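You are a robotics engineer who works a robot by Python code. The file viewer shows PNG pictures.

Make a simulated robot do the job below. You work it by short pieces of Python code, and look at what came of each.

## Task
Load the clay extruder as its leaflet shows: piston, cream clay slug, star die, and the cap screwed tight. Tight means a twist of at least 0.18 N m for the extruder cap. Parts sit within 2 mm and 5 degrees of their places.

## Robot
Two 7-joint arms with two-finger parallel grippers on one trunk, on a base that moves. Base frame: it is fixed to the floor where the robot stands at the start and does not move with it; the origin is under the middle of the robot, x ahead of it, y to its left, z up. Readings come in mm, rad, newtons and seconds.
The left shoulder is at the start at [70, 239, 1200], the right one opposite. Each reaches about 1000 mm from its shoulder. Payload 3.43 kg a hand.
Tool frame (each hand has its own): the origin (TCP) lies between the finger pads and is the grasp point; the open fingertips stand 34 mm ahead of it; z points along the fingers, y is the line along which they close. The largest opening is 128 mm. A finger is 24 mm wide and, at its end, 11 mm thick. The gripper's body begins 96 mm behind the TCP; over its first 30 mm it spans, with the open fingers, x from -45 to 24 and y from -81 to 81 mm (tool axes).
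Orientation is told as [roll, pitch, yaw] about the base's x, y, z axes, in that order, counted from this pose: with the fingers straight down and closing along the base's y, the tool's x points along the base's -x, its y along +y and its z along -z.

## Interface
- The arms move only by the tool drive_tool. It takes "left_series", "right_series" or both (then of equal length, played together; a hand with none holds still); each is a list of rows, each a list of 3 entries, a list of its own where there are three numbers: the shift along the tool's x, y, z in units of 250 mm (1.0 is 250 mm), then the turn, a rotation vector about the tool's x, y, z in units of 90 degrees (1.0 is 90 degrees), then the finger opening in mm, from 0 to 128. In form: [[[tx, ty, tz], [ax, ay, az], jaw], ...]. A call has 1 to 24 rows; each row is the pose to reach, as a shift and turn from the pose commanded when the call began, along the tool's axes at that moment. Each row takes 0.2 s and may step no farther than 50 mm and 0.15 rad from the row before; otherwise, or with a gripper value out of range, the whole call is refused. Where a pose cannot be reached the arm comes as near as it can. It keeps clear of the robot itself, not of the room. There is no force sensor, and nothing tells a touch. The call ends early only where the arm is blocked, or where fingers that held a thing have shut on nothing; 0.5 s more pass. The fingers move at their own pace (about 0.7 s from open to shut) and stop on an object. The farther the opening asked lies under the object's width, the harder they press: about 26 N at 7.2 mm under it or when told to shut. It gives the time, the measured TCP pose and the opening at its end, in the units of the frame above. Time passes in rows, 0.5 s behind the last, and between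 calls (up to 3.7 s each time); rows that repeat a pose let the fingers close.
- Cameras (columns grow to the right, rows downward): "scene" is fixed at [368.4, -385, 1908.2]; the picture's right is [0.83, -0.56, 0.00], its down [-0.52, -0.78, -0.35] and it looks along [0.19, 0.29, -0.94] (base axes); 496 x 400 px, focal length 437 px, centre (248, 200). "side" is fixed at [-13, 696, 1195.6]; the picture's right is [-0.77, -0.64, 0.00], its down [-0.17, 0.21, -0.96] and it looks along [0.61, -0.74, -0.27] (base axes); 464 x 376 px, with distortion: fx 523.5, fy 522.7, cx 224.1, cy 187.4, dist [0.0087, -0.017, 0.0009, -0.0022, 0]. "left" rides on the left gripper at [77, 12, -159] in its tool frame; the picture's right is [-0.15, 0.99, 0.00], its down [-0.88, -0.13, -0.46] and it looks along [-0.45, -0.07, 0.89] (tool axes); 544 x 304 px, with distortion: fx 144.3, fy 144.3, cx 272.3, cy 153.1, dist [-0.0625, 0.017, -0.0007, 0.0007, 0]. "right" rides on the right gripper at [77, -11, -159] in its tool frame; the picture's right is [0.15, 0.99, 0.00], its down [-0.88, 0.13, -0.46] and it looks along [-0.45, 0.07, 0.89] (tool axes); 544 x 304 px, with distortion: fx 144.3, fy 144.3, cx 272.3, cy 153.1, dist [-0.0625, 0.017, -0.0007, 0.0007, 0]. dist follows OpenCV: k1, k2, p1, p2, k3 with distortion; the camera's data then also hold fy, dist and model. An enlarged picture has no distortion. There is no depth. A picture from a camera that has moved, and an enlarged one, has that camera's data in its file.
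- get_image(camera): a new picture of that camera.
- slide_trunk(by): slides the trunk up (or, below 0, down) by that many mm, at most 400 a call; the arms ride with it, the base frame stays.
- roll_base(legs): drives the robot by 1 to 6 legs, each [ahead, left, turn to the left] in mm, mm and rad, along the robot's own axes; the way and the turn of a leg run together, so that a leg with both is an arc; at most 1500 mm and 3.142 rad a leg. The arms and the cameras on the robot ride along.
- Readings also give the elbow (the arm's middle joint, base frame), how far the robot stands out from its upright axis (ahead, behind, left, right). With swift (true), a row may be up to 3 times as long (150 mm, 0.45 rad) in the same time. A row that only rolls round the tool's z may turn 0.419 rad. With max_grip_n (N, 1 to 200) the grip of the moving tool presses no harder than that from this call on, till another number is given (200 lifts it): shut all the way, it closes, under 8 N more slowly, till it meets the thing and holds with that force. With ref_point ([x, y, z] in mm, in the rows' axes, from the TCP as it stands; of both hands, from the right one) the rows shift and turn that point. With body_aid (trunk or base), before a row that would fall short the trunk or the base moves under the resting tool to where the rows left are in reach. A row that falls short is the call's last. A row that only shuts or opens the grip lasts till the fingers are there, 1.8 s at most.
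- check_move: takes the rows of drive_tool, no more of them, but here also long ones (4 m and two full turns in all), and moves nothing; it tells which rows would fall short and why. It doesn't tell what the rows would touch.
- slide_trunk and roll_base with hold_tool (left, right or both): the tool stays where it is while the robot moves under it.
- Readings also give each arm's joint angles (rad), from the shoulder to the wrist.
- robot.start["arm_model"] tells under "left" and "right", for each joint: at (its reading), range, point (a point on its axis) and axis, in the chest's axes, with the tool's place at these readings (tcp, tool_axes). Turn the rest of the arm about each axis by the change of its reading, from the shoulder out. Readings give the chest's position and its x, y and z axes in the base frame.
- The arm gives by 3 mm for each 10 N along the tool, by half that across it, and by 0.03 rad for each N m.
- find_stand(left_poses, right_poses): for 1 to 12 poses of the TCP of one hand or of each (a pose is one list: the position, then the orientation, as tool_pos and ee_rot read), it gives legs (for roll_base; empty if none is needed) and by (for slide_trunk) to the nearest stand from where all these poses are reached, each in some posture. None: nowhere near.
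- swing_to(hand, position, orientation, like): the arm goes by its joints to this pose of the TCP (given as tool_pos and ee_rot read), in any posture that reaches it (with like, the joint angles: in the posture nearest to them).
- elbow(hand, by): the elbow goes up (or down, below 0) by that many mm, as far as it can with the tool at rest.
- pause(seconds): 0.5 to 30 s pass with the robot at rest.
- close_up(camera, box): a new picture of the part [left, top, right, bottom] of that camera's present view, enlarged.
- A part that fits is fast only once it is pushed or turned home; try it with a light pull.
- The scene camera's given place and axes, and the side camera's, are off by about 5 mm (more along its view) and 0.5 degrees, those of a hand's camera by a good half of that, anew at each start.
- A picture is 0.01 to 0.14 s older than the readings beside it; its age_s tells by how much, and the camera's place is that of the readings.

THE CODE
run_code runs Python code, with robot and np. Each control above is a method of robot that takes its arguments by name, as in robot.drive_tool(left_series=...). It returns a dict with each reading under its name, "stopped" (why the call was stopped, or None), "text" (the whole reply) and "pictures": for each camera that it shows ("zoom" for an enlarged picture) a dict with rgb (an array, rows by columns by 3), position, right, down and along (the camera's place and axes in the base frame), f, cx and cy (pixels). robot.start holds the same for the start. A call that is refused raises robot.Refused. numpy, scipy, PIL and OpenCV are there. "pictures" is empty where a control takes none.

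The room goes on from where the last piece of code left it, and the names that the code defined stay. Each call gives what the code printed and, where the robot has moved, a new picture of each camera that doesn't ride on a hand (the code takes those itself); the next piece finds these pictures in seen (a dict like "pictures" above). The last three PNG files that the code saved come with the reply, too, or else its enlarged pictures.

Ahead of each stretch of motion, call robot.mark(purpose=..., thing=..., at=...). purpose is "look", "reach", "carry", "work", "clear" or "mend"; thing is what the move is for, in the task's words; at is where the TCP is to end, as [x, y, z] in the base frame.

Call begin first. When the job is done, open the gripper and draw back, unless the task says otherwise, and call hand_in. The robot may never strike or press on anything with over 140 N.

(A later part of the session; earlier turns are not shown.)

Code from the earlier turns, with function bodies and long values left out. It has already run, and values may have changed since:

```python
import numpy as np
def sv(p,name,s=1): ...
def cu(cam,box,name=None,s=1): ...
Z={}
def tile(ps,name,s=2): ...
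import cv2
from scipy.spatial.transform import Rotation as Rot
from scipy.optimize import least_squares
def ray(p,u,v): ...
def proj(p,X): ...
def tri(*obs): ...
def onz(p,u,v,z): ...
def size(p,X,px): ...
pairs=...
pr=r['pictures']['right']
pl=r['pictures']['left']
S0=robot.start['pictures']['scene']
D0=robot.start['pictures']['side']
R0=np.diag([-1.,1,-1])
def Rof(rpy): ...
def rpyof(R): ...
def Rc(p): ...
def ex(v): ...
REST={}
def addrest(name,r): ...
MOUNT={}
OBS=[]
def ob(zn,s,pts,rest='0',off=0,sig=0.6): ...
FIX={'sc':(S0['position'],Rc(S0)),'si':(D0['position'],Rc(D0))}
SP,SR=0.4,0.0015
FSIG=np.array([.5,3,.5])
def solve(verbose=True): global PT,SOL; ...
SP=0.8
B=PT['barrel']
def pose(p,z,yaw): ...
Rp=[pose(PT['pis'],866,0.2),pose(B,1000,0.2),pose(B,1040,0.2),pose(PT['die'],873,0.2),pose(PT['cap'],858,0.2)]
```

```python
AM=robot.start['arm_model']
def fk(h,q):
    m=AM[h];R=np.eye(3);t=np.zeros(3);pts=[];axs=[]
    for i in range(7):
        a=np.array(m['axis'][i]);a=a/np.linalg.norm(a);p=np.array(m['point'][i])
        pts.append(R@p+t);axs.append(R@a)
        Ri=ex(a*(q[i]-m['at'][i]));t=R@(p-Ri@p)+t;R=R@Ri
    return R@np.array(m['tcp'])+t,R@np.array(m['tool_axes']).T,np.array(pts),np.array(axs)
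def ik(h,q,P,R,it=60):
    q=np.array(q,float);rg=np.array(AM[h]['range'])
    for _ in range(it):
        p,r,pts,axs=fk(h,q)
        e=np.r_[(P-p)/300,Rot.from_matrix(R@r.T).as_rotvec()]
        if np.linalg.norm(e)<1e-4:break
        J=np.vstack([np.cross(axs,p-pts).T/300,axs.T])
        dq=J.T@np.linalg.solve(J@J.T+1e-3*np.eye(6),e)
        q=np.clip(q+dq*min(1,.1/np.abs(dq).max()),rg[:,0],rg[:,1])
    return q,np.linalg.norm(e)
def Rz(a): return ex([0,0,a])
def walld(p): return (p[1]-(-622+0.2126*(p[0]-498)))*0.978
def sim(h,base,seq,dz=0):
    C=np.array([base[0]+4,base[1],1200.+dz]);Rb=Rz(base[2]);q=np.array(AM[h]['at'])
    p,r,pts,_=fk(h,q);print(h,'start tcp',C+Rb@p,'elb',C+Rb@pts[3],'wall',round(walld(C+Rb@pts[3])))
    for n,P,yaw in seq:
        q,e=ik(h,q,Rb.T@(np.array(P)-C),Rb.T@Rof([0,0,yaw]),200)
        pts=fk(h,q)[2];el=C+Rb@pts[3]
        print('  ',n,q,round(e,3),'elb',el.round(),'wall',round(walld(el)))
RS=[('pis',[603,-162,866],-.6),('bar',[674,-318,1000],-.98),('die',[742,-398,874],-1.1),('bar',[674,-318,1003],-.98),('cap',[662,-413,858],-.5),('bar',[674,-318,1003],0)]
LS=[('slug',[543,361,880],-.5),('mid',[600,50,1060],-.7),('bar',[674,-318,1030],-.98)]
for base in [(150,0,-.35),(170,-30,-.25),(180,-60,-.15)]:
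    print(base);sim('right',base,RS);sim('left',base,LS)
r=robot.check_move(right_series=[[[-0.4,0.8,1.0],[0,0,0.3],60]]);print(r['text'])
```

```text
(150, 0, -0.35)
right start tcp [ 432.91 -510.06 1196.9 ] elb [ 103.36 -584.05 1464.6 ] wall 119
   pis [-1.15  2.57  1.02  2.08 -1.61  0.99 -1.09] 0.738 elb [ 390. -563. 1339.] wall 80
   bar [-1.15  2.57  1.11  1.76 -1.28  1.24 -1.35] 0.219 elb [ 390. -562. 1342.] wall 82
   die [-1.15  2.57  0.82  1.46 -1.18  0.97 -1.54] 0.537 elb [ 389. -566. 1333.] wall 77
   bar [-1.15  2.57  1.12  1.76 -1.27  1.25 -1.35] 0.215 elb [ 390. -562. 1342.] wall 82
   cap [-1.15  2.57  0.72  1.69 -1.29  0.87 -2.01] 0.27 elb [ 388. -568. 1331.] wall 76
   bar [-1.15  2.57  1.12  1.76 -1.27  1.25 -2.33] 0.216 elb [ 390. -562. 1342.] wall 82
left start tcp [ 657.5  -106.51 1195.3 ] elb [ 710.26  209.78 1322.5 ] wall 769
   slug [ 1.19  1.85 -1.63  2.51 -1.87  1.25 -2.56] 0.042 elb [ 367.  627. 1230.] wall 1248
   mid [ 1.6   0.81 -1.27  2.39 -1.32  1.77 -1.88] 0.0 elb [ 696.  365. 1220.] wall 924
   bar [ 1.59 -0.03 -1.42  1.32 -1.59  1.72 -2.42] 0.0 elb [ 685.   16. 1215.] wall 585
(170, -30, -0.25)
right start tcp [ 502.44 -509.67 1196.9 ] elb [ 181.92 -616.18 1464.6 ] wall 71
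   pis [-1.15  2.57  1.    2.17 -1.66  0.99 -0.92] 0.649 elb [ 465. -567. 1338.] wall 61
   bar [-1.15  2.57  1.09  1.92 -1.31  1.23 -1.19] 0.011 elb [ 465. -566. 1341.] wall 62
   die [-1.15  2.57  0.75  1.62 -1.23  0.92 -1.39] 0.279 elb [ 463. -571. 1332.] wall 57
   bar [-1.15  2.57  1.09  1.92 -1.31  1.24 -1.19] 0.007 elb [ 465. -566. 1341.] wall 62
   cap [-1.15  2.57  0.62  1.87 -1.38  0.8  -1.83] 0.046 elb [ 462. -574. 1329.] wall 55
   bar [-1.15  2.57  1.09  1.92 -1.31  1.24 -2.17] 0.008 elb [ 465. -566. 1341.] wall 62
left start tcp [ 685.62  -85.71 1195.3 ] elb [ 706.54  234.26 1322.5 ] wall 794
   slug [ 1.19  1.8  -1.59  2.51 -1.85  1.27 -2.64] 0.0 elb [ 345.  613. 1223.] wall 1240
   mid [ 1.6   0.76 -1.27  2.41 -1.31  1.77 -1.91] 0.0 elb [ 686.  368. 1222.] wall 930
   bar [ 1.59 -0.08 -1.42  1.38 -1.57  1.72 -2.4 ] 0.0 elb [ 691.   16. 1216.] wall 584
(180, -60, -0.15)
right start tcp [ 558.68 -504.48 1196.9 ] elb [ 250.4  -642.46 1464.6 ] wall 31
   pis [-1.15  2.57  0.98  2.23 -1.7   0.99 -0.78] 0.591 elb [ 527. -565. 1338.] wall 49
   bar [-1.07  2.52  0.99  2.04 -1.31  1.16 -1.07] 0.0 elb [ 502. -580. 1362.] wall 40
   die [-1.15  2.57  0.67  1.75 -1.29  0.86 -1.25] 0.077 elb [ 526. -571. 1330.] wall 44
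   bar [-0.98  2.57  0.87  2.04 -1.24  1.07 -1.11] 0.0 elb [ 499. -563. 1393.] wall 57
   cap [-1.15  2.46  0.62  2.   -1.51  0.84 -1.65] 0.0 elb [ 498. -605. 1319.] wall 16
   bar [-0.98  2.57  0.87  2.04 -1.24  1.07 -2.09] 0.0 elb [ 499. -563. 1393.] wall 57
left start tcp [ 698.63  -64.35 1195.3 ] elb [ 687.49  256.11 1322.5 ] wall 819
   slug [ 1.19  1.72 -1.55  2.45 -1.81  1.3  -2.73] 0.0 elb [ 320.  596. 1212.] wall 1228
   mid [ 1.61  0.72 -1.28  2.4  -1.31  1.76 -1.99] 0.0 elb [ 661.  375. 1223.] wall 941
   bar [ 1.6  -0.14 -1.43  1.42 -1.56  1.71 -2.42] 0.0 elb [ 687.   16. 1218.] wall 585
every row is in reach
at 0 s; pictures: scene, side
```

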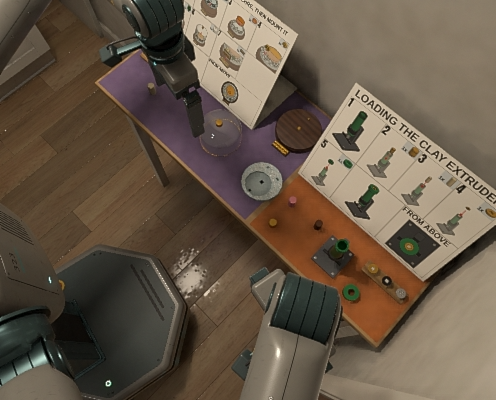

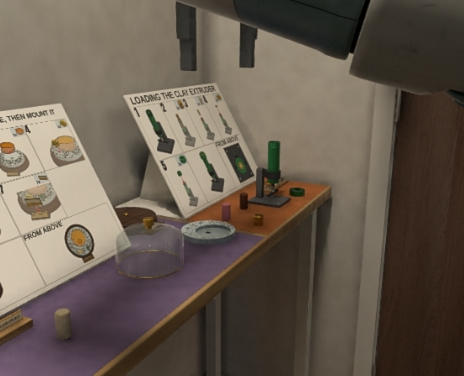

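```python
for j4 in(0.035,0.5,0.8,1.0,2.3,2.4,2.51):
    q=np.array(AM['left']['at']);q[3]=j4;pts=fk('left',q)[2];print(j4,np.linalg.norm(pts[5]-pts[1]).round())
LS=[('pis',[603,-162,866],-.8),('bar',[674,-318,1030],-.98),('mid',[620,50,1040],-.4),('slug',[543,361,960],.3),('slug',[543,361,880],.3),('mid',[620,50,1060],-.4),('bar',[674,-318,1030],-.98),('die',[742,-398,874],-1.1),('cap',[662,-413,858],1.7),('bar',[674,-318,1010],4.0)]
for base in [(100,25,-.8),(80,20,-.9),(90,-30,-.6)]:
    print(base);sim('right',base,[]);sim('left',base,LS)
Z['r_wall']=cu('right',[100,0,300,150],'a.png',2.5)
Z['sc_wall']=cu('scene',[296,240,496,400],'b.png',2)
Z['si_wall']=cu('side',[280,60,464,376],'c.png',2)
```

```text
0.035 766.0
0.5 758.0
0.8 731.0
1.0 704.0
2.3 381.0
2.4 349.0
2.51 312.0
(100, 25, -0.8)
right start tcp [ 133.29 -555.6  1196.9 ] elb [-195.64 -478.88 1464.6 ] wall 284
left start tcp [ 511.05 -289.91 1195.3 ] elb [ 696.13  -28.06 1322.5 ] wall 540
   pis [ 1.32  0.86 -1.56  2.15 -1.8   1.52 -1.84] 0.0 elb [ 746.  143. 1127.] wall 697
   bar [ 1.6   0.56 -1.45  1.59 -1.54  1.71 -2.28] 0.0 elb [ 731.   12. 1217.] wall 571
   mid [ 1.64  1.44 -1.36  2.48 -1.34  1.74 -1.68] 0.0 elb [ 685.  376. 1213.] wall 937
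   slug [ 1.62  2.55 -1.59  2.51 -1.59  1.62 -2.07] 0.012 elb [ 280.  572. 1181.] wall 1214
   slug [ 1.71  2.56 -1.89  2.49 -1.84  1.52 -2.09] 0.0 elb [ 277.  569. 1141.] wall 1210
   mid [ 1.84  1.43 -1.51  2.47 -1.28  1.75 -1.68] 0.0 elb [ 685.  375. 1227.] wall 936
   bar [ 1.68  0.56 -1.57  1.59 -1.47  1.63 -2.29] 0.0 elb [ 730.   15. 1244.] wall 575
   die [ 1.47  0.36 -1.64  1.07 -1.6   1.43 -2.72] 0.0 elb [ 694.  -67. 1157.] wall 502
   cap [ 1.42  0.32 -1.61  1.24 -1.68  1.45  0.29] 0.0 elb [ 684.  -79. 1139.] wall 493
   bar [ 1.59  0.56 -1.49  1.6  -1.55  1.67  2.7 ] 0.0 elb [ 731.   14. 1212.] wall 573
(80, 20, -0.9)
right start tcp [  55.18 -560.62 1196.9 ] elb [-264.44 -451.45 1464.6 ] wall 325
left start tcp [ 457.58 -333.98 1195.3 ] elb [ 667.87  -91.91 1322.5 ] wall 483
   pis [ 1.3   1.03 -1.54  2.2  -1.8   1.49 -1.87] 0.0 elb [ 737.  146. 1136.] wall 702
   bar [ 1.59  0.72 -1.43  1.66 -1.54  1.73 -2.29] 0.0 elb [ 729.   11. 1213.] wall 571
   mid [ 1.63  1.63 -1.35  2.48 -1.34  1.75 -1.77] 0.0 elb [ 654.  379. 1208.] wall 947
   slug [ 1.7   2.57 -1.56  2.45 -1.59  1.7  -2.17] 0.166 elb [ 307.  545. 1157.] wall 1181
   slug [ 1.29  2.57 -1.91  2.41 -1.79  1.07 -2.08] 0.0 elb [ 310.  539. 1284.] wall 1175
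   mid [ 1.16  1.63 -0.82  2.46 -1.28  1.77 -1.77] 0.0 elb [ 655.  378. 1220.] wall 945
   bar [ 1.34  0.65 -1.02  1.66 -1.73  1.99 -2.3 ] 0.0 elb [ 719.   -9. 1135.] wall 553
   die [ 1.23  0.49 -1.14  1.16 -1.95  1.69 -2.75] 0.0 elb [ 684.  -66. 1084.] wall 505
   cap [ 1.    0.34 -0.78  1.33 -2.27  1.92  0.11] 0.0 elb [631. -90. 999.] wall 493
   bar [ 1.26  0.64 -0.96  1.66 -1.8   2.01  2.66] 0.0 elb [ 713.  -11. 1110.] wall 553
(90, -30, -0.6)
right start tcp [ 238.05 -593.21 1196.9 ] elb [ -99.56 -583.36 1464.6 ] wall 162
left start tcp [ 555.5  -257.77 1195.3 ] elb [ 684.86   35.64 1322.5 ] wall 604
   pis [ 1.33  0.73 -1.56  2.1  -1.79  1.53 -1.97] 0.0 elb [ 706.  160. 1122.] wall 721
   bar [ 1.6   0.4  -1.45  1.54 -1.54  1.71 -2.38] 0.0 elb [ 698.   16. 1218.] wall 582
   mid [ 1.62  1.3  -1.36  2.38 -1.37  1.74 -1.84] 0.0 elb [ 633.  382. 1214.] wall 954
   slug [ 1.54  2.28 -1.58  2.41 -1.58  1.54 -2.11] 0.0 elb [ 270.  561. 1206.] wall 1204
   slug [ 1.57  2.25 -1.87  2.38 -1.79  1.37 -2.09] 0.0 elb [ 280.  561. 1189.] wall 1202
   mid [ 1.75  1.29 -1.44  2.37 -1.32  1.74 -1.84] 0.0 elb [ 632.  381. 1231.] wall 953
   bar [ 1.64  0.41 -1.51  1.54 -1.5   1.66 -2.38] 0.0 elb [ 697.   18. 1233.] wall 584
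   die [ 1.45  0.18 -1.6   0.99 -1.65  1.47 -2.82] 0.0 elb [ 659.  -72. 1148.] wall 504
   cap [ 1.37  0.16 -1.53  1.2  -1.75  1.51  0.19] 0.0 elb [ 652.  -76. 1120.] wall 502
   bar [ 1.49  0.39 -1.32  1.55 -1.65  1.79  2.6 ] 0.0 elb [ 696.   12. 1176.] wall 579
at 0 s; pictures: a.png, b.png, c.png
```

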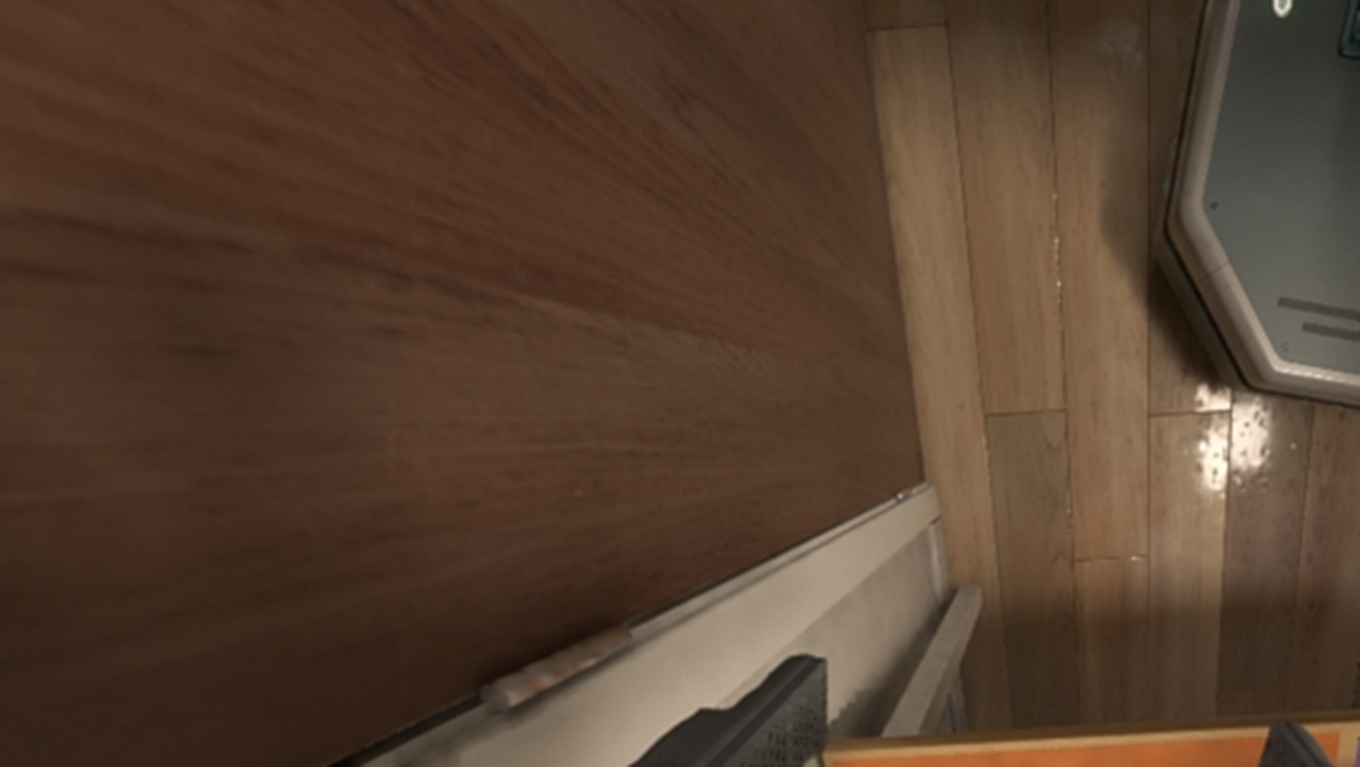

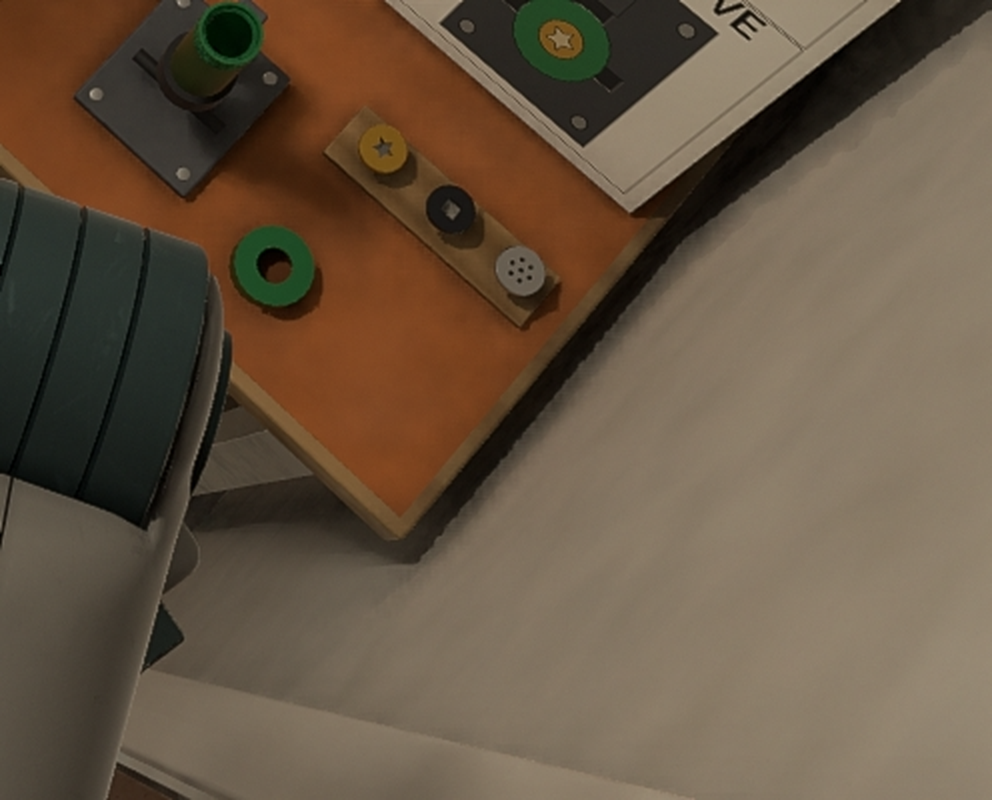

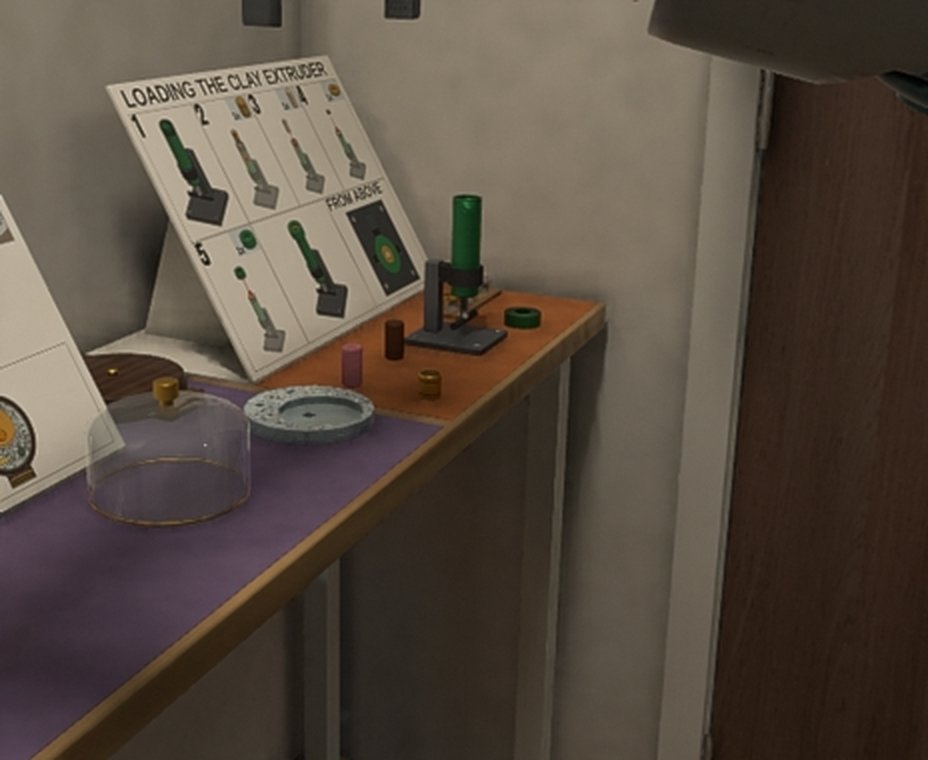

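```python
def cal(zn,rest=None,p=None):
    cam=zn.split('_')[0];p=dict(p if p is not None else Z[zn])
    if cam in('sc','si'): P,R=SOL[cam]
    elif rest is not None and cam+rest in SOL: P,R=SOL[cam+rest]
    else:
        tR=Rc(p)@MOUNT[cam][1].T;tP=p['position']-tR@MOUNT[cam][0];m=SOL['m'+cam];P,R=tP+tR@m[0],tR@m[1]
    p.update(position=P,right=R[:,0],down=R[:,1],along=R[:,2]);return p
w=cal('r_wall','0')
for uv in[(866,0),(922,483),(936,485)]:
    X=onz(w,uv[0]/2.5,uv[1]/2.5,5);print(X,walld(X))
for a,b in[((487,692),(768,68)),((632,632),(762,150))]:
    X,e=tri((w,a[0]/2.5,a[1]/2.5),(cal('si_wall'),b[0]/2,b[1]/2));print('hinge',X,e,walld(X))
for base in [(58,24,-.75),(70,30,-.78)]:
    print(base);sim('right',base,[]);sim('left',base,LS)
    # right hand corner clearance along the way
    cs=np.array([[441+a,-383+b] for a in(-24,45) for b in(-90,90)]+[[441+75*np.cos(t),-383+75*np.sin(t)] for t in np.arange(0,6.3,.3)]+[[157+92*np.cos(t),-566+92*np.sin(t)] for t in np.arange(0,6.3,.3)])
    print([round(min(walld(np.array(base[:2])*s+Rz(base[2]*s)[:2,:2]@c) for c in cs)) for s in np.linspace(0,1,9)])
```

```text
[-110.39 -721.44    5.  ] 29.244849245428664
[ 490.61 -606.32    5.  ] 16.874086409963187
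[ 490.21 -581.53    5.  ] 41.20223310199988
hinge [ 492.81 -605.55 1087.37] [0.76, 0.76] 17.16375188876959
hinge [ 487.8  -592.54 1003.58] [0.58, 0.58] 30.931122193209415
(58, 24, -0.75)
right start tcp [ 120.27 -554.41 1196.9 ] elb [-212.08 -494.22 1464.6 ] wall 273
left start tcp [ 484.28 -270.17 1195.3 ] elb [ 656.04    0.6  1322.5 ] wall 576
   pis [ 1.33  0.83 -1.54  2.02 -1.78  1.51 -1.99] 0.0 elb [ 698.  162. 1128.] wall 725
   bar [ 1.6   0.5  -1.45  1.43 -1.56  1.71 -2.43] 0.0 elb [ 681.   17. 1218.] wall 587
   mid [ 1.61  1.38 -1.37  2.34 -1.39  1.74 -1.82] 0.0 elb [ 639.  381. 1212.] wall 952
   slug [ 1.56  2.36 -1.58  2.43 -1.58  1.56 -2.02] 0.0 elb [ 289.  585. 1201.] wall 1223
   slug [ 1.62  2.34 -1.88  2.4  -1.8   1.41 -2.01] 0.0 elb [ 296.  584. 1177.] wall 1221
   mid [ 1.76  1.37 -1.47  2.32 -1.34  1.76 -1.82] 0.0 elb [ 639.  380. 1226.] wall 951
   bar [ 1.65  0.5  -1.53  1.43 -1.51  1.66 -2.44] 0.0 elb [ 680.   19. 1234.] wall 589
   die [ 1.45  0.24 -1.59  0.81 -1.62  1.46 -2.92] 0.0 elb [ 629.  -82. 1150.] wall 501
   cap [ 1.4   0.24 -1.56  1.05 -1.7   1.47  0.12] 0.0 elb [ 628.  -79. 1132.] wall 504
   bar [ 1.55  0.5  -1.42  1.44 -1.61  1.72  2.55] 0.0 elb [ 681.   17. 1199.] wall 587
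[34, 35, 40, 52, 55, 46, 43, 45, 54]
(70, 30, -0.78)
right start tcp [ 114.89 -549.9  1196.9 ] elb [-215.5  -479.77 1464.6 ] wall 287
left start tcp [ 487.27 -276.71 1195.3 ] elb [ 667.07  -11.21 1322.5 ] wall 562
   pis [ 1.33  0.85 -1.54  2.06 -1.78  1.51 -1.94] 0.0 elb [ 714.  156. 1128.] wall 716
   bar [ 1.6   0.53 -1.45  1.48 -1.56  1.71 -2.39] 0.0 elb [ 696.   16. 1217.] wall 583
   mid [ 1.62  1.41 -1.36  2.38 -1.37  1.74 -1.77] 0.0 elb [ 656.  380. 1212.] wall 947
   slug [ 1.58  2.43 -1.59  2.47 -1.58  1.58 -2.02] 0.0 elb [ 289.  584. 1195.] wall 1223
   slug [ 1.65  2.42 -1.89  2.44 -1.81  1.45 -2.02] 0.0 elb [ 293.  583. 1165.] wall 1221
   mid [ 1.79  1.4  -1.48  2.37 -1.32  1.76 -1.77] 0.0 elb [ 656.  379. 1226.] wall 946
   bar [ 1.66  0.53 -1.55  1.48 -1.5   1.65 -2.39] 0.0 elb [ 696.   18. 1237.] wall 585
   die [ 1.45  0.28 -1.61  0.89 -1.61  1.45 -2.85] 0.0 elb [ 650.  -75. 1152.] wall 503
   cap [ 1.41  0.27 -1.58  1.11 -1.68  1.46  0.18] 0.0 elb [ 645.  -78. 1134.] wall 502
   bar [ 1.57  0.53 -1.45  1.49 -1.58  1.7   2.6 ] 0.0 elb [ 697.   17. 1204.] wall 583
[34, 35, 42, 54, 55, 47, 45, 50, 61]
at 0 s; pictures: none, as the robot has not moved
```

```python
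robot.mark(purpose='reach',thing='piston',at=[603,-162,866])
r=robot.roll_base(legs=[[40,48,-0.8]])
print(r['text']);LAST=r;addrest('1',r)
p=robot.get_image(camera='left')['pictures']['left'];sv(p,'a.png',2.5)
P,R,_=REST['l1'];print(R.T@(p['position']-P),Rot.from_matrix(MOUNT['l'][1].T@R.T@Rc(p)).as_rotvec()*1e3)
```

```text
clock: 2.4
left_tool_pos: [470.4, -289.8, 1191.6]
left_ee_rot: [0.0, 0.002, -0.785]
left_opening: 127.8
left_joint angles: [1.854, 0.422, -1.306, 1.817, -1.215, 1.866, -1.656]
left_elbow: [649.8, -23.3, 1319.2]
right_tool_pos: [94.4, -560.2, 1193.0]
right_ee_rot: [0.003, 0.003, -0.788]
right_opening: 128.0
right_joint angles: [-0.216, 2.236, 0.447, 2.049, -0.918, 1.414, -2.491]
right_elbow: [-236.8, -487.1, 1463.1]
trunk travel left (down, up): [-680.0, 260.0]
robot x, y, heading: [54.8, 27.0, -0.79]
stands out: [568.0, 299.0, 458.0, 657.0]
chest position: [56.6, 23.7, 1200.9]
chest axes: [[0.706, -0.7082, -0.0034], [0.7082, 0.706, 0.0007], [0.002, -0.0029, 1.0]]
[  78.52   12.05 -158.94] [-0.84  3.37  4.91]
at 2 s; pictures: scene, side, a.png
```

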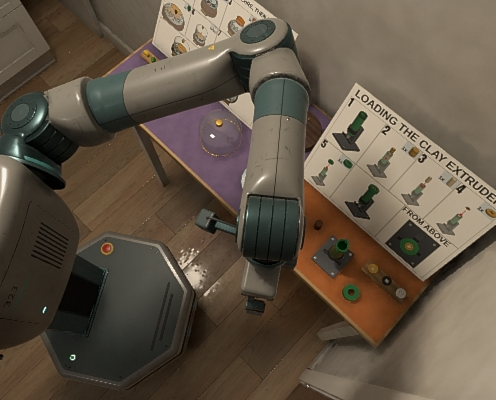

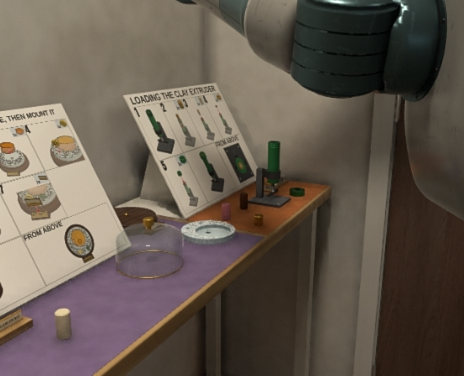

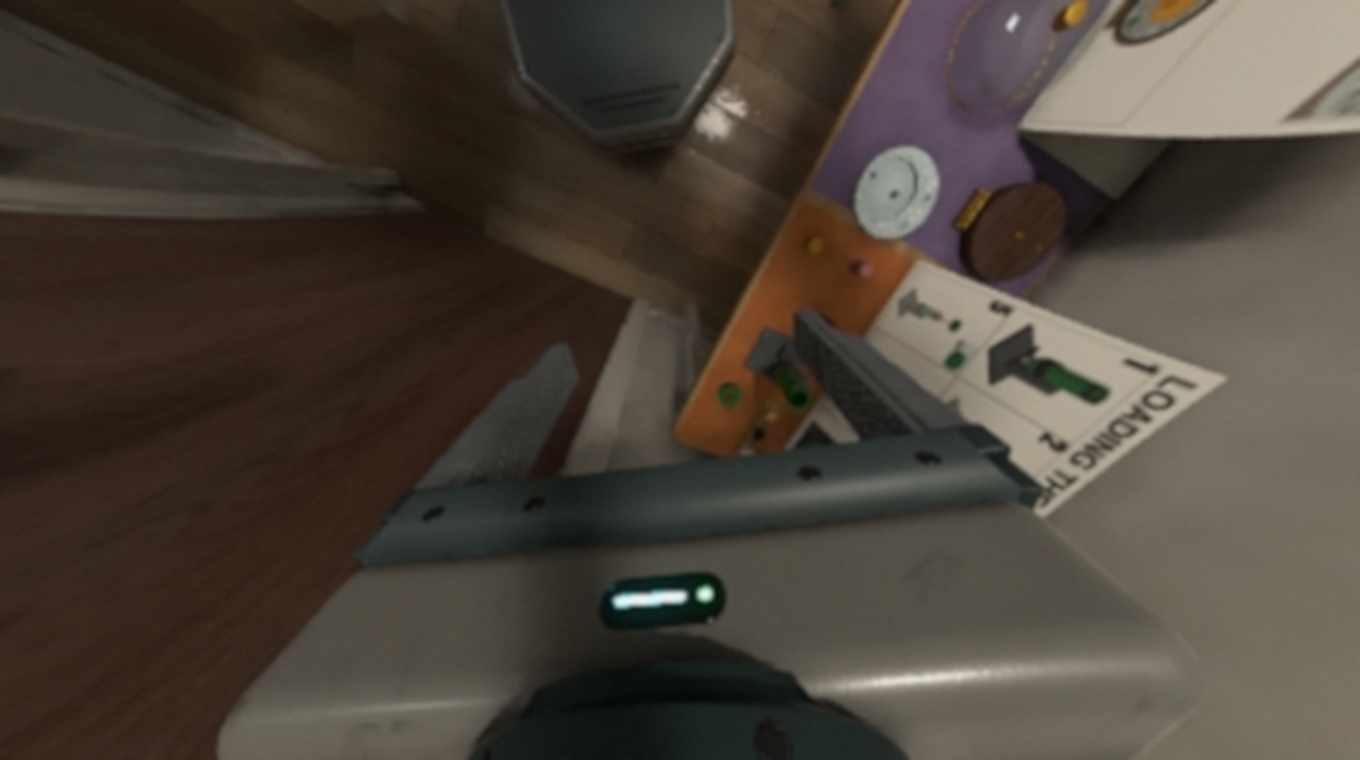

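```python
np.set_printoptions(precision=4)
p2=robot.get_image(camera='right')['pictures']['right']
for a in(pl,p,pr,p2): print(a['position'],a['right'],a['down'],a['along'])
np.set_printoptions(precision=2)
Z['l_a1']=cu('left',[255,128,345,178],'a.png',3)
Z['l_b1']=cu('left',[300,65,390,115],'b.png',3)
print(robot.find_stand(left_poses=[pose(PT['pis'],866,-.8),pose(B,1030,-.98),pose(PT['slug'],880,.3),pose(PT['slug'],950,.3),pose(PT['die'],873,-1.0),pose(PT['die'],1020,-1.0),pose(PT['cap'],858,1.7)])['text'])
```

```text
[ 440.5   80.9 1351.4] [0.143  0.9897 0.0001] [ 0.8813 -0.1275  0.455 ] [ 0.4504 -0.065  -0.8905]
[ 423.6 -226.  1350.7] [0.8037 0.5951 0.0028] [ 0.5297 -0.7174  0.4525] [ 0.2713 -0.3622 -0.8918]
[ 367.1 -398.9 1352.2] [-0.1463  0.9893  0.0012] [0.8812 0.1298 0.4546] [ 0.4496  0.0675 -0.8907]
[  31.4 -513.7 1352.8] [0.5967 0.8025 0.0025] [ 0.7135 -0.532   0.456 ] [ 0.3673 -0.2703 -0.89  ]
legs: [[150.0, 0.0, 0.0]]
by: 0.0
at 2 s; pictures: scene, side, a.png, b.png
```

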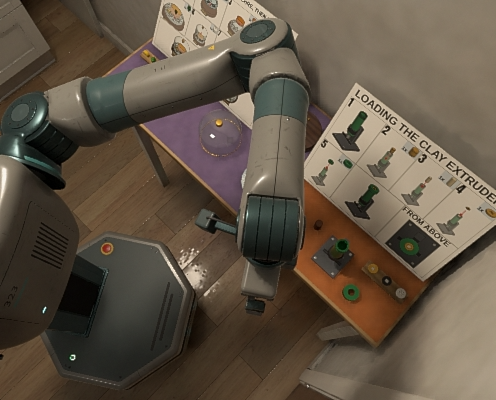

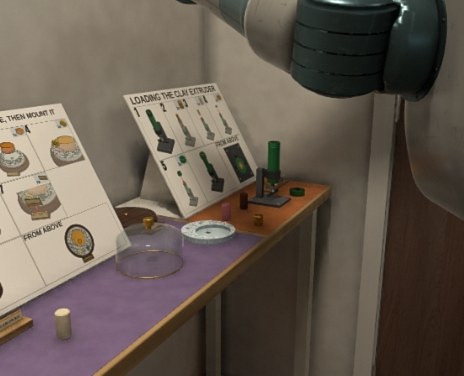

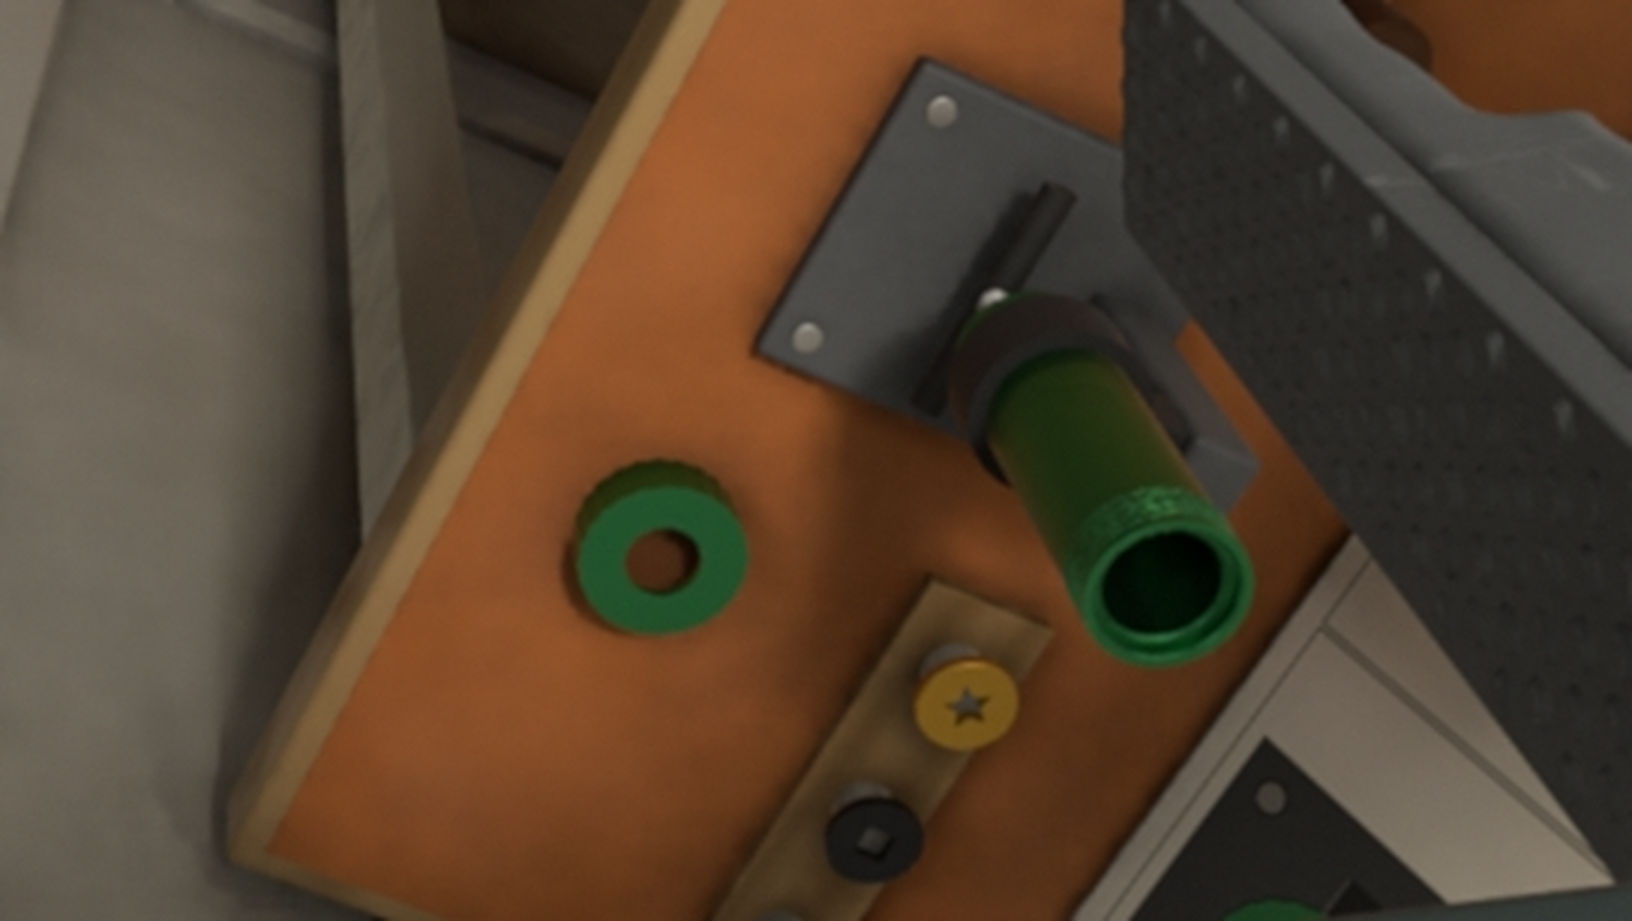

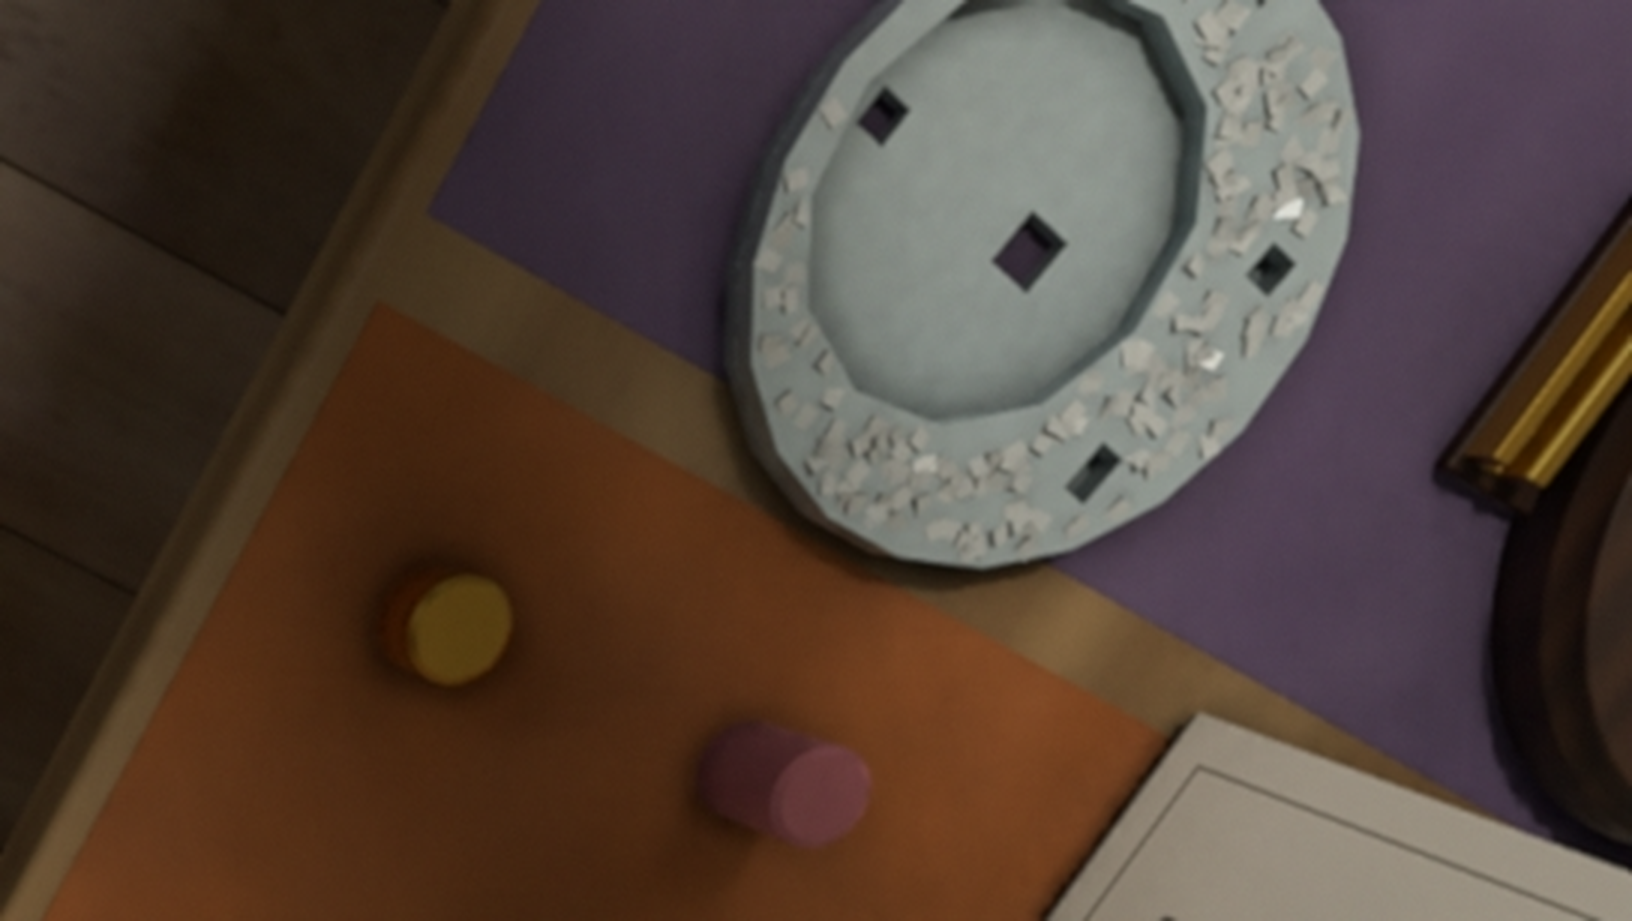

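```python
ob('l_a1',3,dict(b2=(941,111),b3=(807,337),cap=(662,561),die=(967,704),sq=(874,839),barrel=(1168,593),mo2=(263,847)),rest='1')
ob('l_b1',3,dict(mp1=(427,213),mo1=(380,299),pis=(461,629),pink=(821,795),h1=(884,117),h2=(1029,252),h3=(1271,269),lf1=(1199,767)),rest='1')
solve()
CMD=[np.array([470.8,-289.6,1191.7]),-0.786,128.]
def mkrows(seq):
    P0,y0,_=CMD;Rt=Rof([0,0,y0]);rows=[]
    for P,y,j in seq:
        rows.append([[float(v) for v in Rt.T@(np.array(P)-P0)/250],[0.,0.,float(-(y-y0)/(np.pi/2))],float(j)])
    return rows
def chk(seq): return robot.check_move(left_series=mkrows(seq))['text']
B=PT['barrel']
def at(p,z): return np.array([p[0],p[1],z],float)
print(chk([(at(PT['pis'],866),-.8,40),(at(PT['pis'],1000),-.8,40),(at(B,1030),-.98,40),([620,50,1040],-.4,40),(at(PT['slug'],950),.3,40),(at(PT['slug'],880),.3,40),([620,50,1040],-.4,40),(at(B,1030),-.98,40),(at(PT['die'],1010),-1,40),(at(PT['die'],873),-1,40),(at(PT['cap'],1000),0,40),(at(PT['cap'],858),1.7,40)]))
```

```text
rms 0.43364148777843764 fin [-0.16  1.8   0.07]
sc [  4.23  -0.35 -11.4  -13.84   2.49  -0.27] [1.87 1.75 2.32 1.77 1.98 1.49]
si [-6.26  1.05 -5.87 -0.11  3.87 -0.35] [1.71 1.47 2.77 1.4  1.7  1.85]
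l [-0.73  1.78 -2.99 -1.7   2.61  5.76] [0.4  0.5  0.93 1.94 1.54 1.39]
r [-0.04 -1.58 -0.91 -2.33  5.19  0.94] [0.62 0.6  1.03 2.53 2.58 1.52]
l0 [ 0.04 -0.44 -0.06 -0.41  0.24 -0.51] [0.63 0.79 0.62 1.15 1.31 1.1 ]
l1 [-0.39 -0.15 -0.1  -0.07 -0.53  0.82] [0.64 0.66 0.6  1.3  1.33 1.13]
r0 [ 0.1   0.53  0.11  0.63 -0.37  0.66] [0.68 0.75 0.67 1.46 1.44 1.37]
barrel [ 673.97 -318.11  970.2 ] [0.99 0.79 1.11]
pis [ 603.37 -161.59  841.83] [0.95 0.71 1.32]
slug [542.77 361.09 857.13] [1.08 1.57 1.32]
die [ 741.75 -397.42  841.92] [1.37 1.08 1.48]
cap [ 662.58 -412.86  834.44] [1.2  1.08 1.42]
mo1 [ 554.64 -126.38  819.77] [0.9  0.72 1.33]
every row is in reach
at 2 s; pictures: scene, side
```

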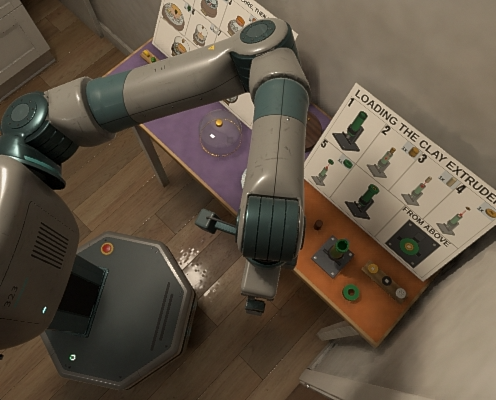

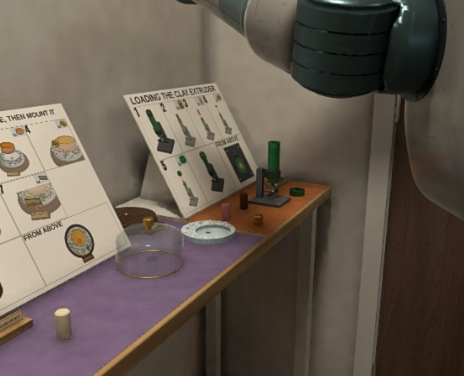

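```python
from scipy.special import comb
def bez(ctrl,n=400):
    c=np.array(ctrl,float);k=len(c)-1;t=np.linspace(0,1,n)[:,None]
    return sum(comb(k,i)*t**i*(1-t)**(k-i)*c[i] for i in range(k+1))
def plan(ctrl,yaw=None,jaw=None,step=46,yw=(0,1),jw=(0,1),nmin=1):
    pts=bez([CMD[0]]+list(ctrl));L=np.r_[0,np.cumsum(np.linalg.norm(np.diff(pts,axis=0),axis=1))]
    yaw=CMD[1] if yaw is None else yaw;jaw=CMD[2] if jaw is None else jaw
    for n in range(nmin,80):
        v=np.ones(n)
        if n>=3: v[0]=.5;v[-1]=.35
        if n>=5: v[-2]=.7
        s=np.cumsum(v)/v.sum()
        P=np.c_[[np.interp(s*L[-1],L,pts[:,i]) for i in range(3)]].T if L[-1]>1e-6 else np.tile(pts[-1],(n,1))
        Y=CMD[1]+(yaw-CMD[1])*np.clip((s-yw[0])/(yw[1]-yw[0]),0,1);J=CMD[2]+(jaw-CMD[2])*np.clip((s-jw[0])/(jw[1]-jw[0]),0,1)
        if np.diff(np.r_[0,s]).max()*L[-1]<=step and np.abs(np.diff(np.r_[CMD[1],Y])).max()<=.147: break
    return list(zip(P,Y,J))
LOG=[]
def run(seq,**kw):
    global LAST
    for i in range(0,len(seq),24):
        part=seq[i:i+24]
        r=robot.drive_tool(left_series=mkrows(part),**kw);LAST=r
        CMD[0],CMD[1],CMD[2]=np.array(part[-1][0],float),float(part[-1][1]),float(part[-1][2])
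        if r['stopped']: print('STOPPED',r['text']);break
    LOG.append((CMD[0].copy(),CMD[1],r))
    print(len(seq),'rows; cmd',CMD[0],round(CMD[1],3),'read',r['left_tool_pos'],r['left_ee_rot'],'open',r['left_opening']);print('  q',r['left_joint angles'],'elbow',r['left_elbow'],'chest',r['chest position'])
    return r
robot.mark(purpose='reach',thing='piston',at=[603.4,-161.6,867])
r=run(plan([at(PT['pis'],1010),at(PT['pis'],892)],yaw=-0.98,jaw=44))
addrest('2',r)
FB=[229,110,320,161]
Z['l_2']=cu('left',FB,'a.png',3)
Z['si_2']=cu('side',[220,170,298,233],'b.png',2)
```

```text
10 rows; cmd [ 603.37 -161.59  892.  ] -0.98 read [601.9, -158.5, 893.5] [0.003, -0.001, -0.979] open 44.3
  q [1.466, 0.897, -1.639, 2.077, -1.705, 1.473, -2.145] elbow [701.4, 164.2, 1172.0] chest [56.7, 24.2, 1201.2]
at 5 s; pictures: scene, side, a.png, b.png
```

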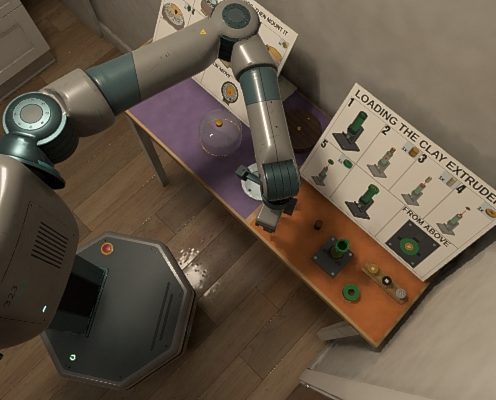

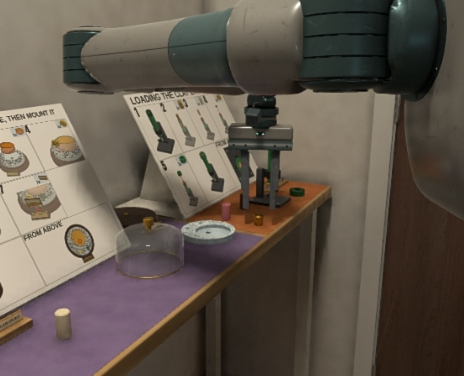

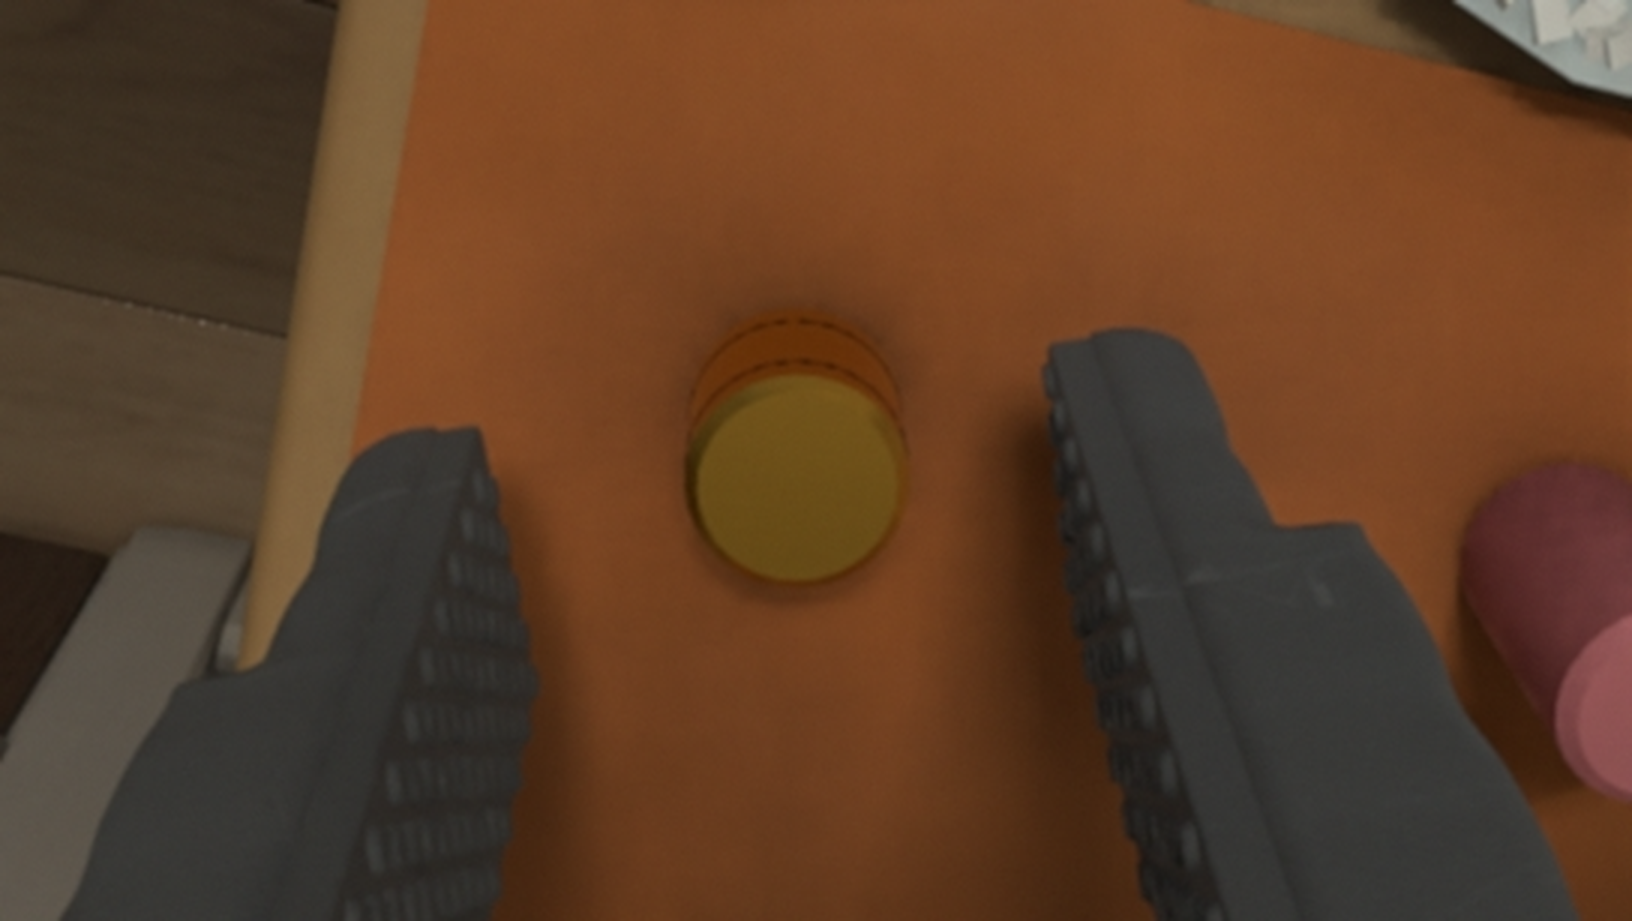

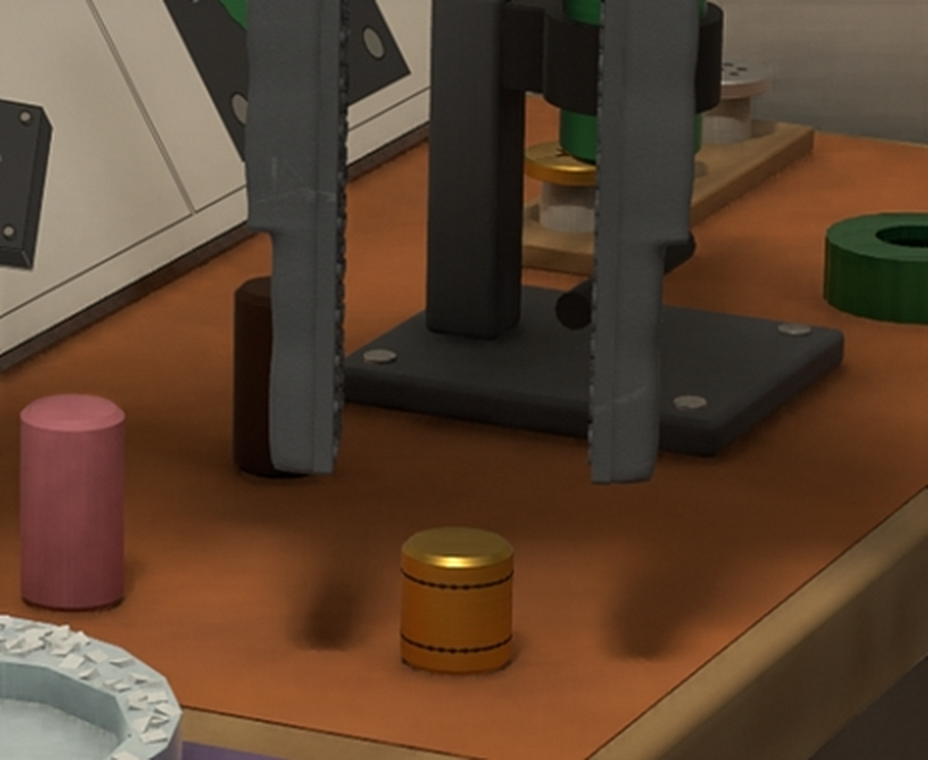

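```python
ob('l_2',3,{('l',1,-1):(480,427),('l',1,1):(1049,345),'pis':(798,483)},rest='2',sig=.5)
ob('si_2',2,{('l',1,1):(333,474),('l',1,-1):(592,482),'pis':(458,544),'pink':(72,409)},rest='2',sig=.5)
Z['l_2b']=cu('left',[250,85,345,138],'a.png',3)
Z['l_2c']=cu('left',[175,150,285,211],'b.png',3)
solve()
P,R=SOL['tl2'];print(P,rpyof(R)*1e3,R.T@(PT['pis']-P))
p=Z['l_2'];tR=Rc(p)@MOUNT['l'][1].T;print('from cam pose',p['position']-tR@MOUNT['l'][0],rpyof(tR)*1e3)
```

```text
rms 0.5104579213612667 fin [-0.3   0.76  0.  ]
sc [  3.28  -0.5   -6.81 -13.84   3.95  -1.59] [1.81 1.7  1.74 1.62 1.79 1.41]
si [-4.07 -0.83 -1.46 -1.65  1.66 -1.06] [1.59 1.29 2.02 1.21 1.54 1.61]
l [-0.76  1.5  -0.5  -2.6   3.02  4.65] [0.32 0.45 0.71 1.78 1.47 1.3 ]
r [-0.23 -2.18  2.16 -4.27  6.1   0.51] [0.59 0.58 0.7  2.46 2.5  1.52]
l0 [ 0.   -0.97 -0.49 -1.13 -0.07 -1.16] [0.58 0.71 0.55 1.19 1.31 1.13]
l1 [ 0.15  0.79 -0.02  0.95 -1.31  0.86] [0.59 0.66 0.59 1.34 1.4  1.14]
l2 [-0.57 -0.81 -0.05 -0.22  0.23  0.11] [0.62 0.6  0.66 1.49 1.47 1.49]
r0 [ 0.17  0.95  0.47  0.74 -0.62  0.97] [0.68 0.8  0.69 1.47 1.47 1.41]
barrel [ 674.47 -317.23  969.73] [0.72 0.66 0.84]
pis [ 603.98 -161.46  842.19] [0.65 0.61 0.87]
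slug [543.33 358.41 857.46] [0.92 1.15 0.92]
die [ 742.36 -396.21  841.86] [0.98 0.84 1.04]
cap [ 663.39 -411.67  834.53] [0.88 0.82 0.98]
mo1 [ 555.43 -126.54  820.29] [0.66 0.64 0.88]
[ 601.33 -159.31  893.45] [   2.68   -1.05 -978.89] [-3.2   0.86 51.27]
from cam pose [ 601.25 -158.41  892.96] [   2.88   -2.92 -981.2 ]
at 5 s; pictures: a.png, b.png
```

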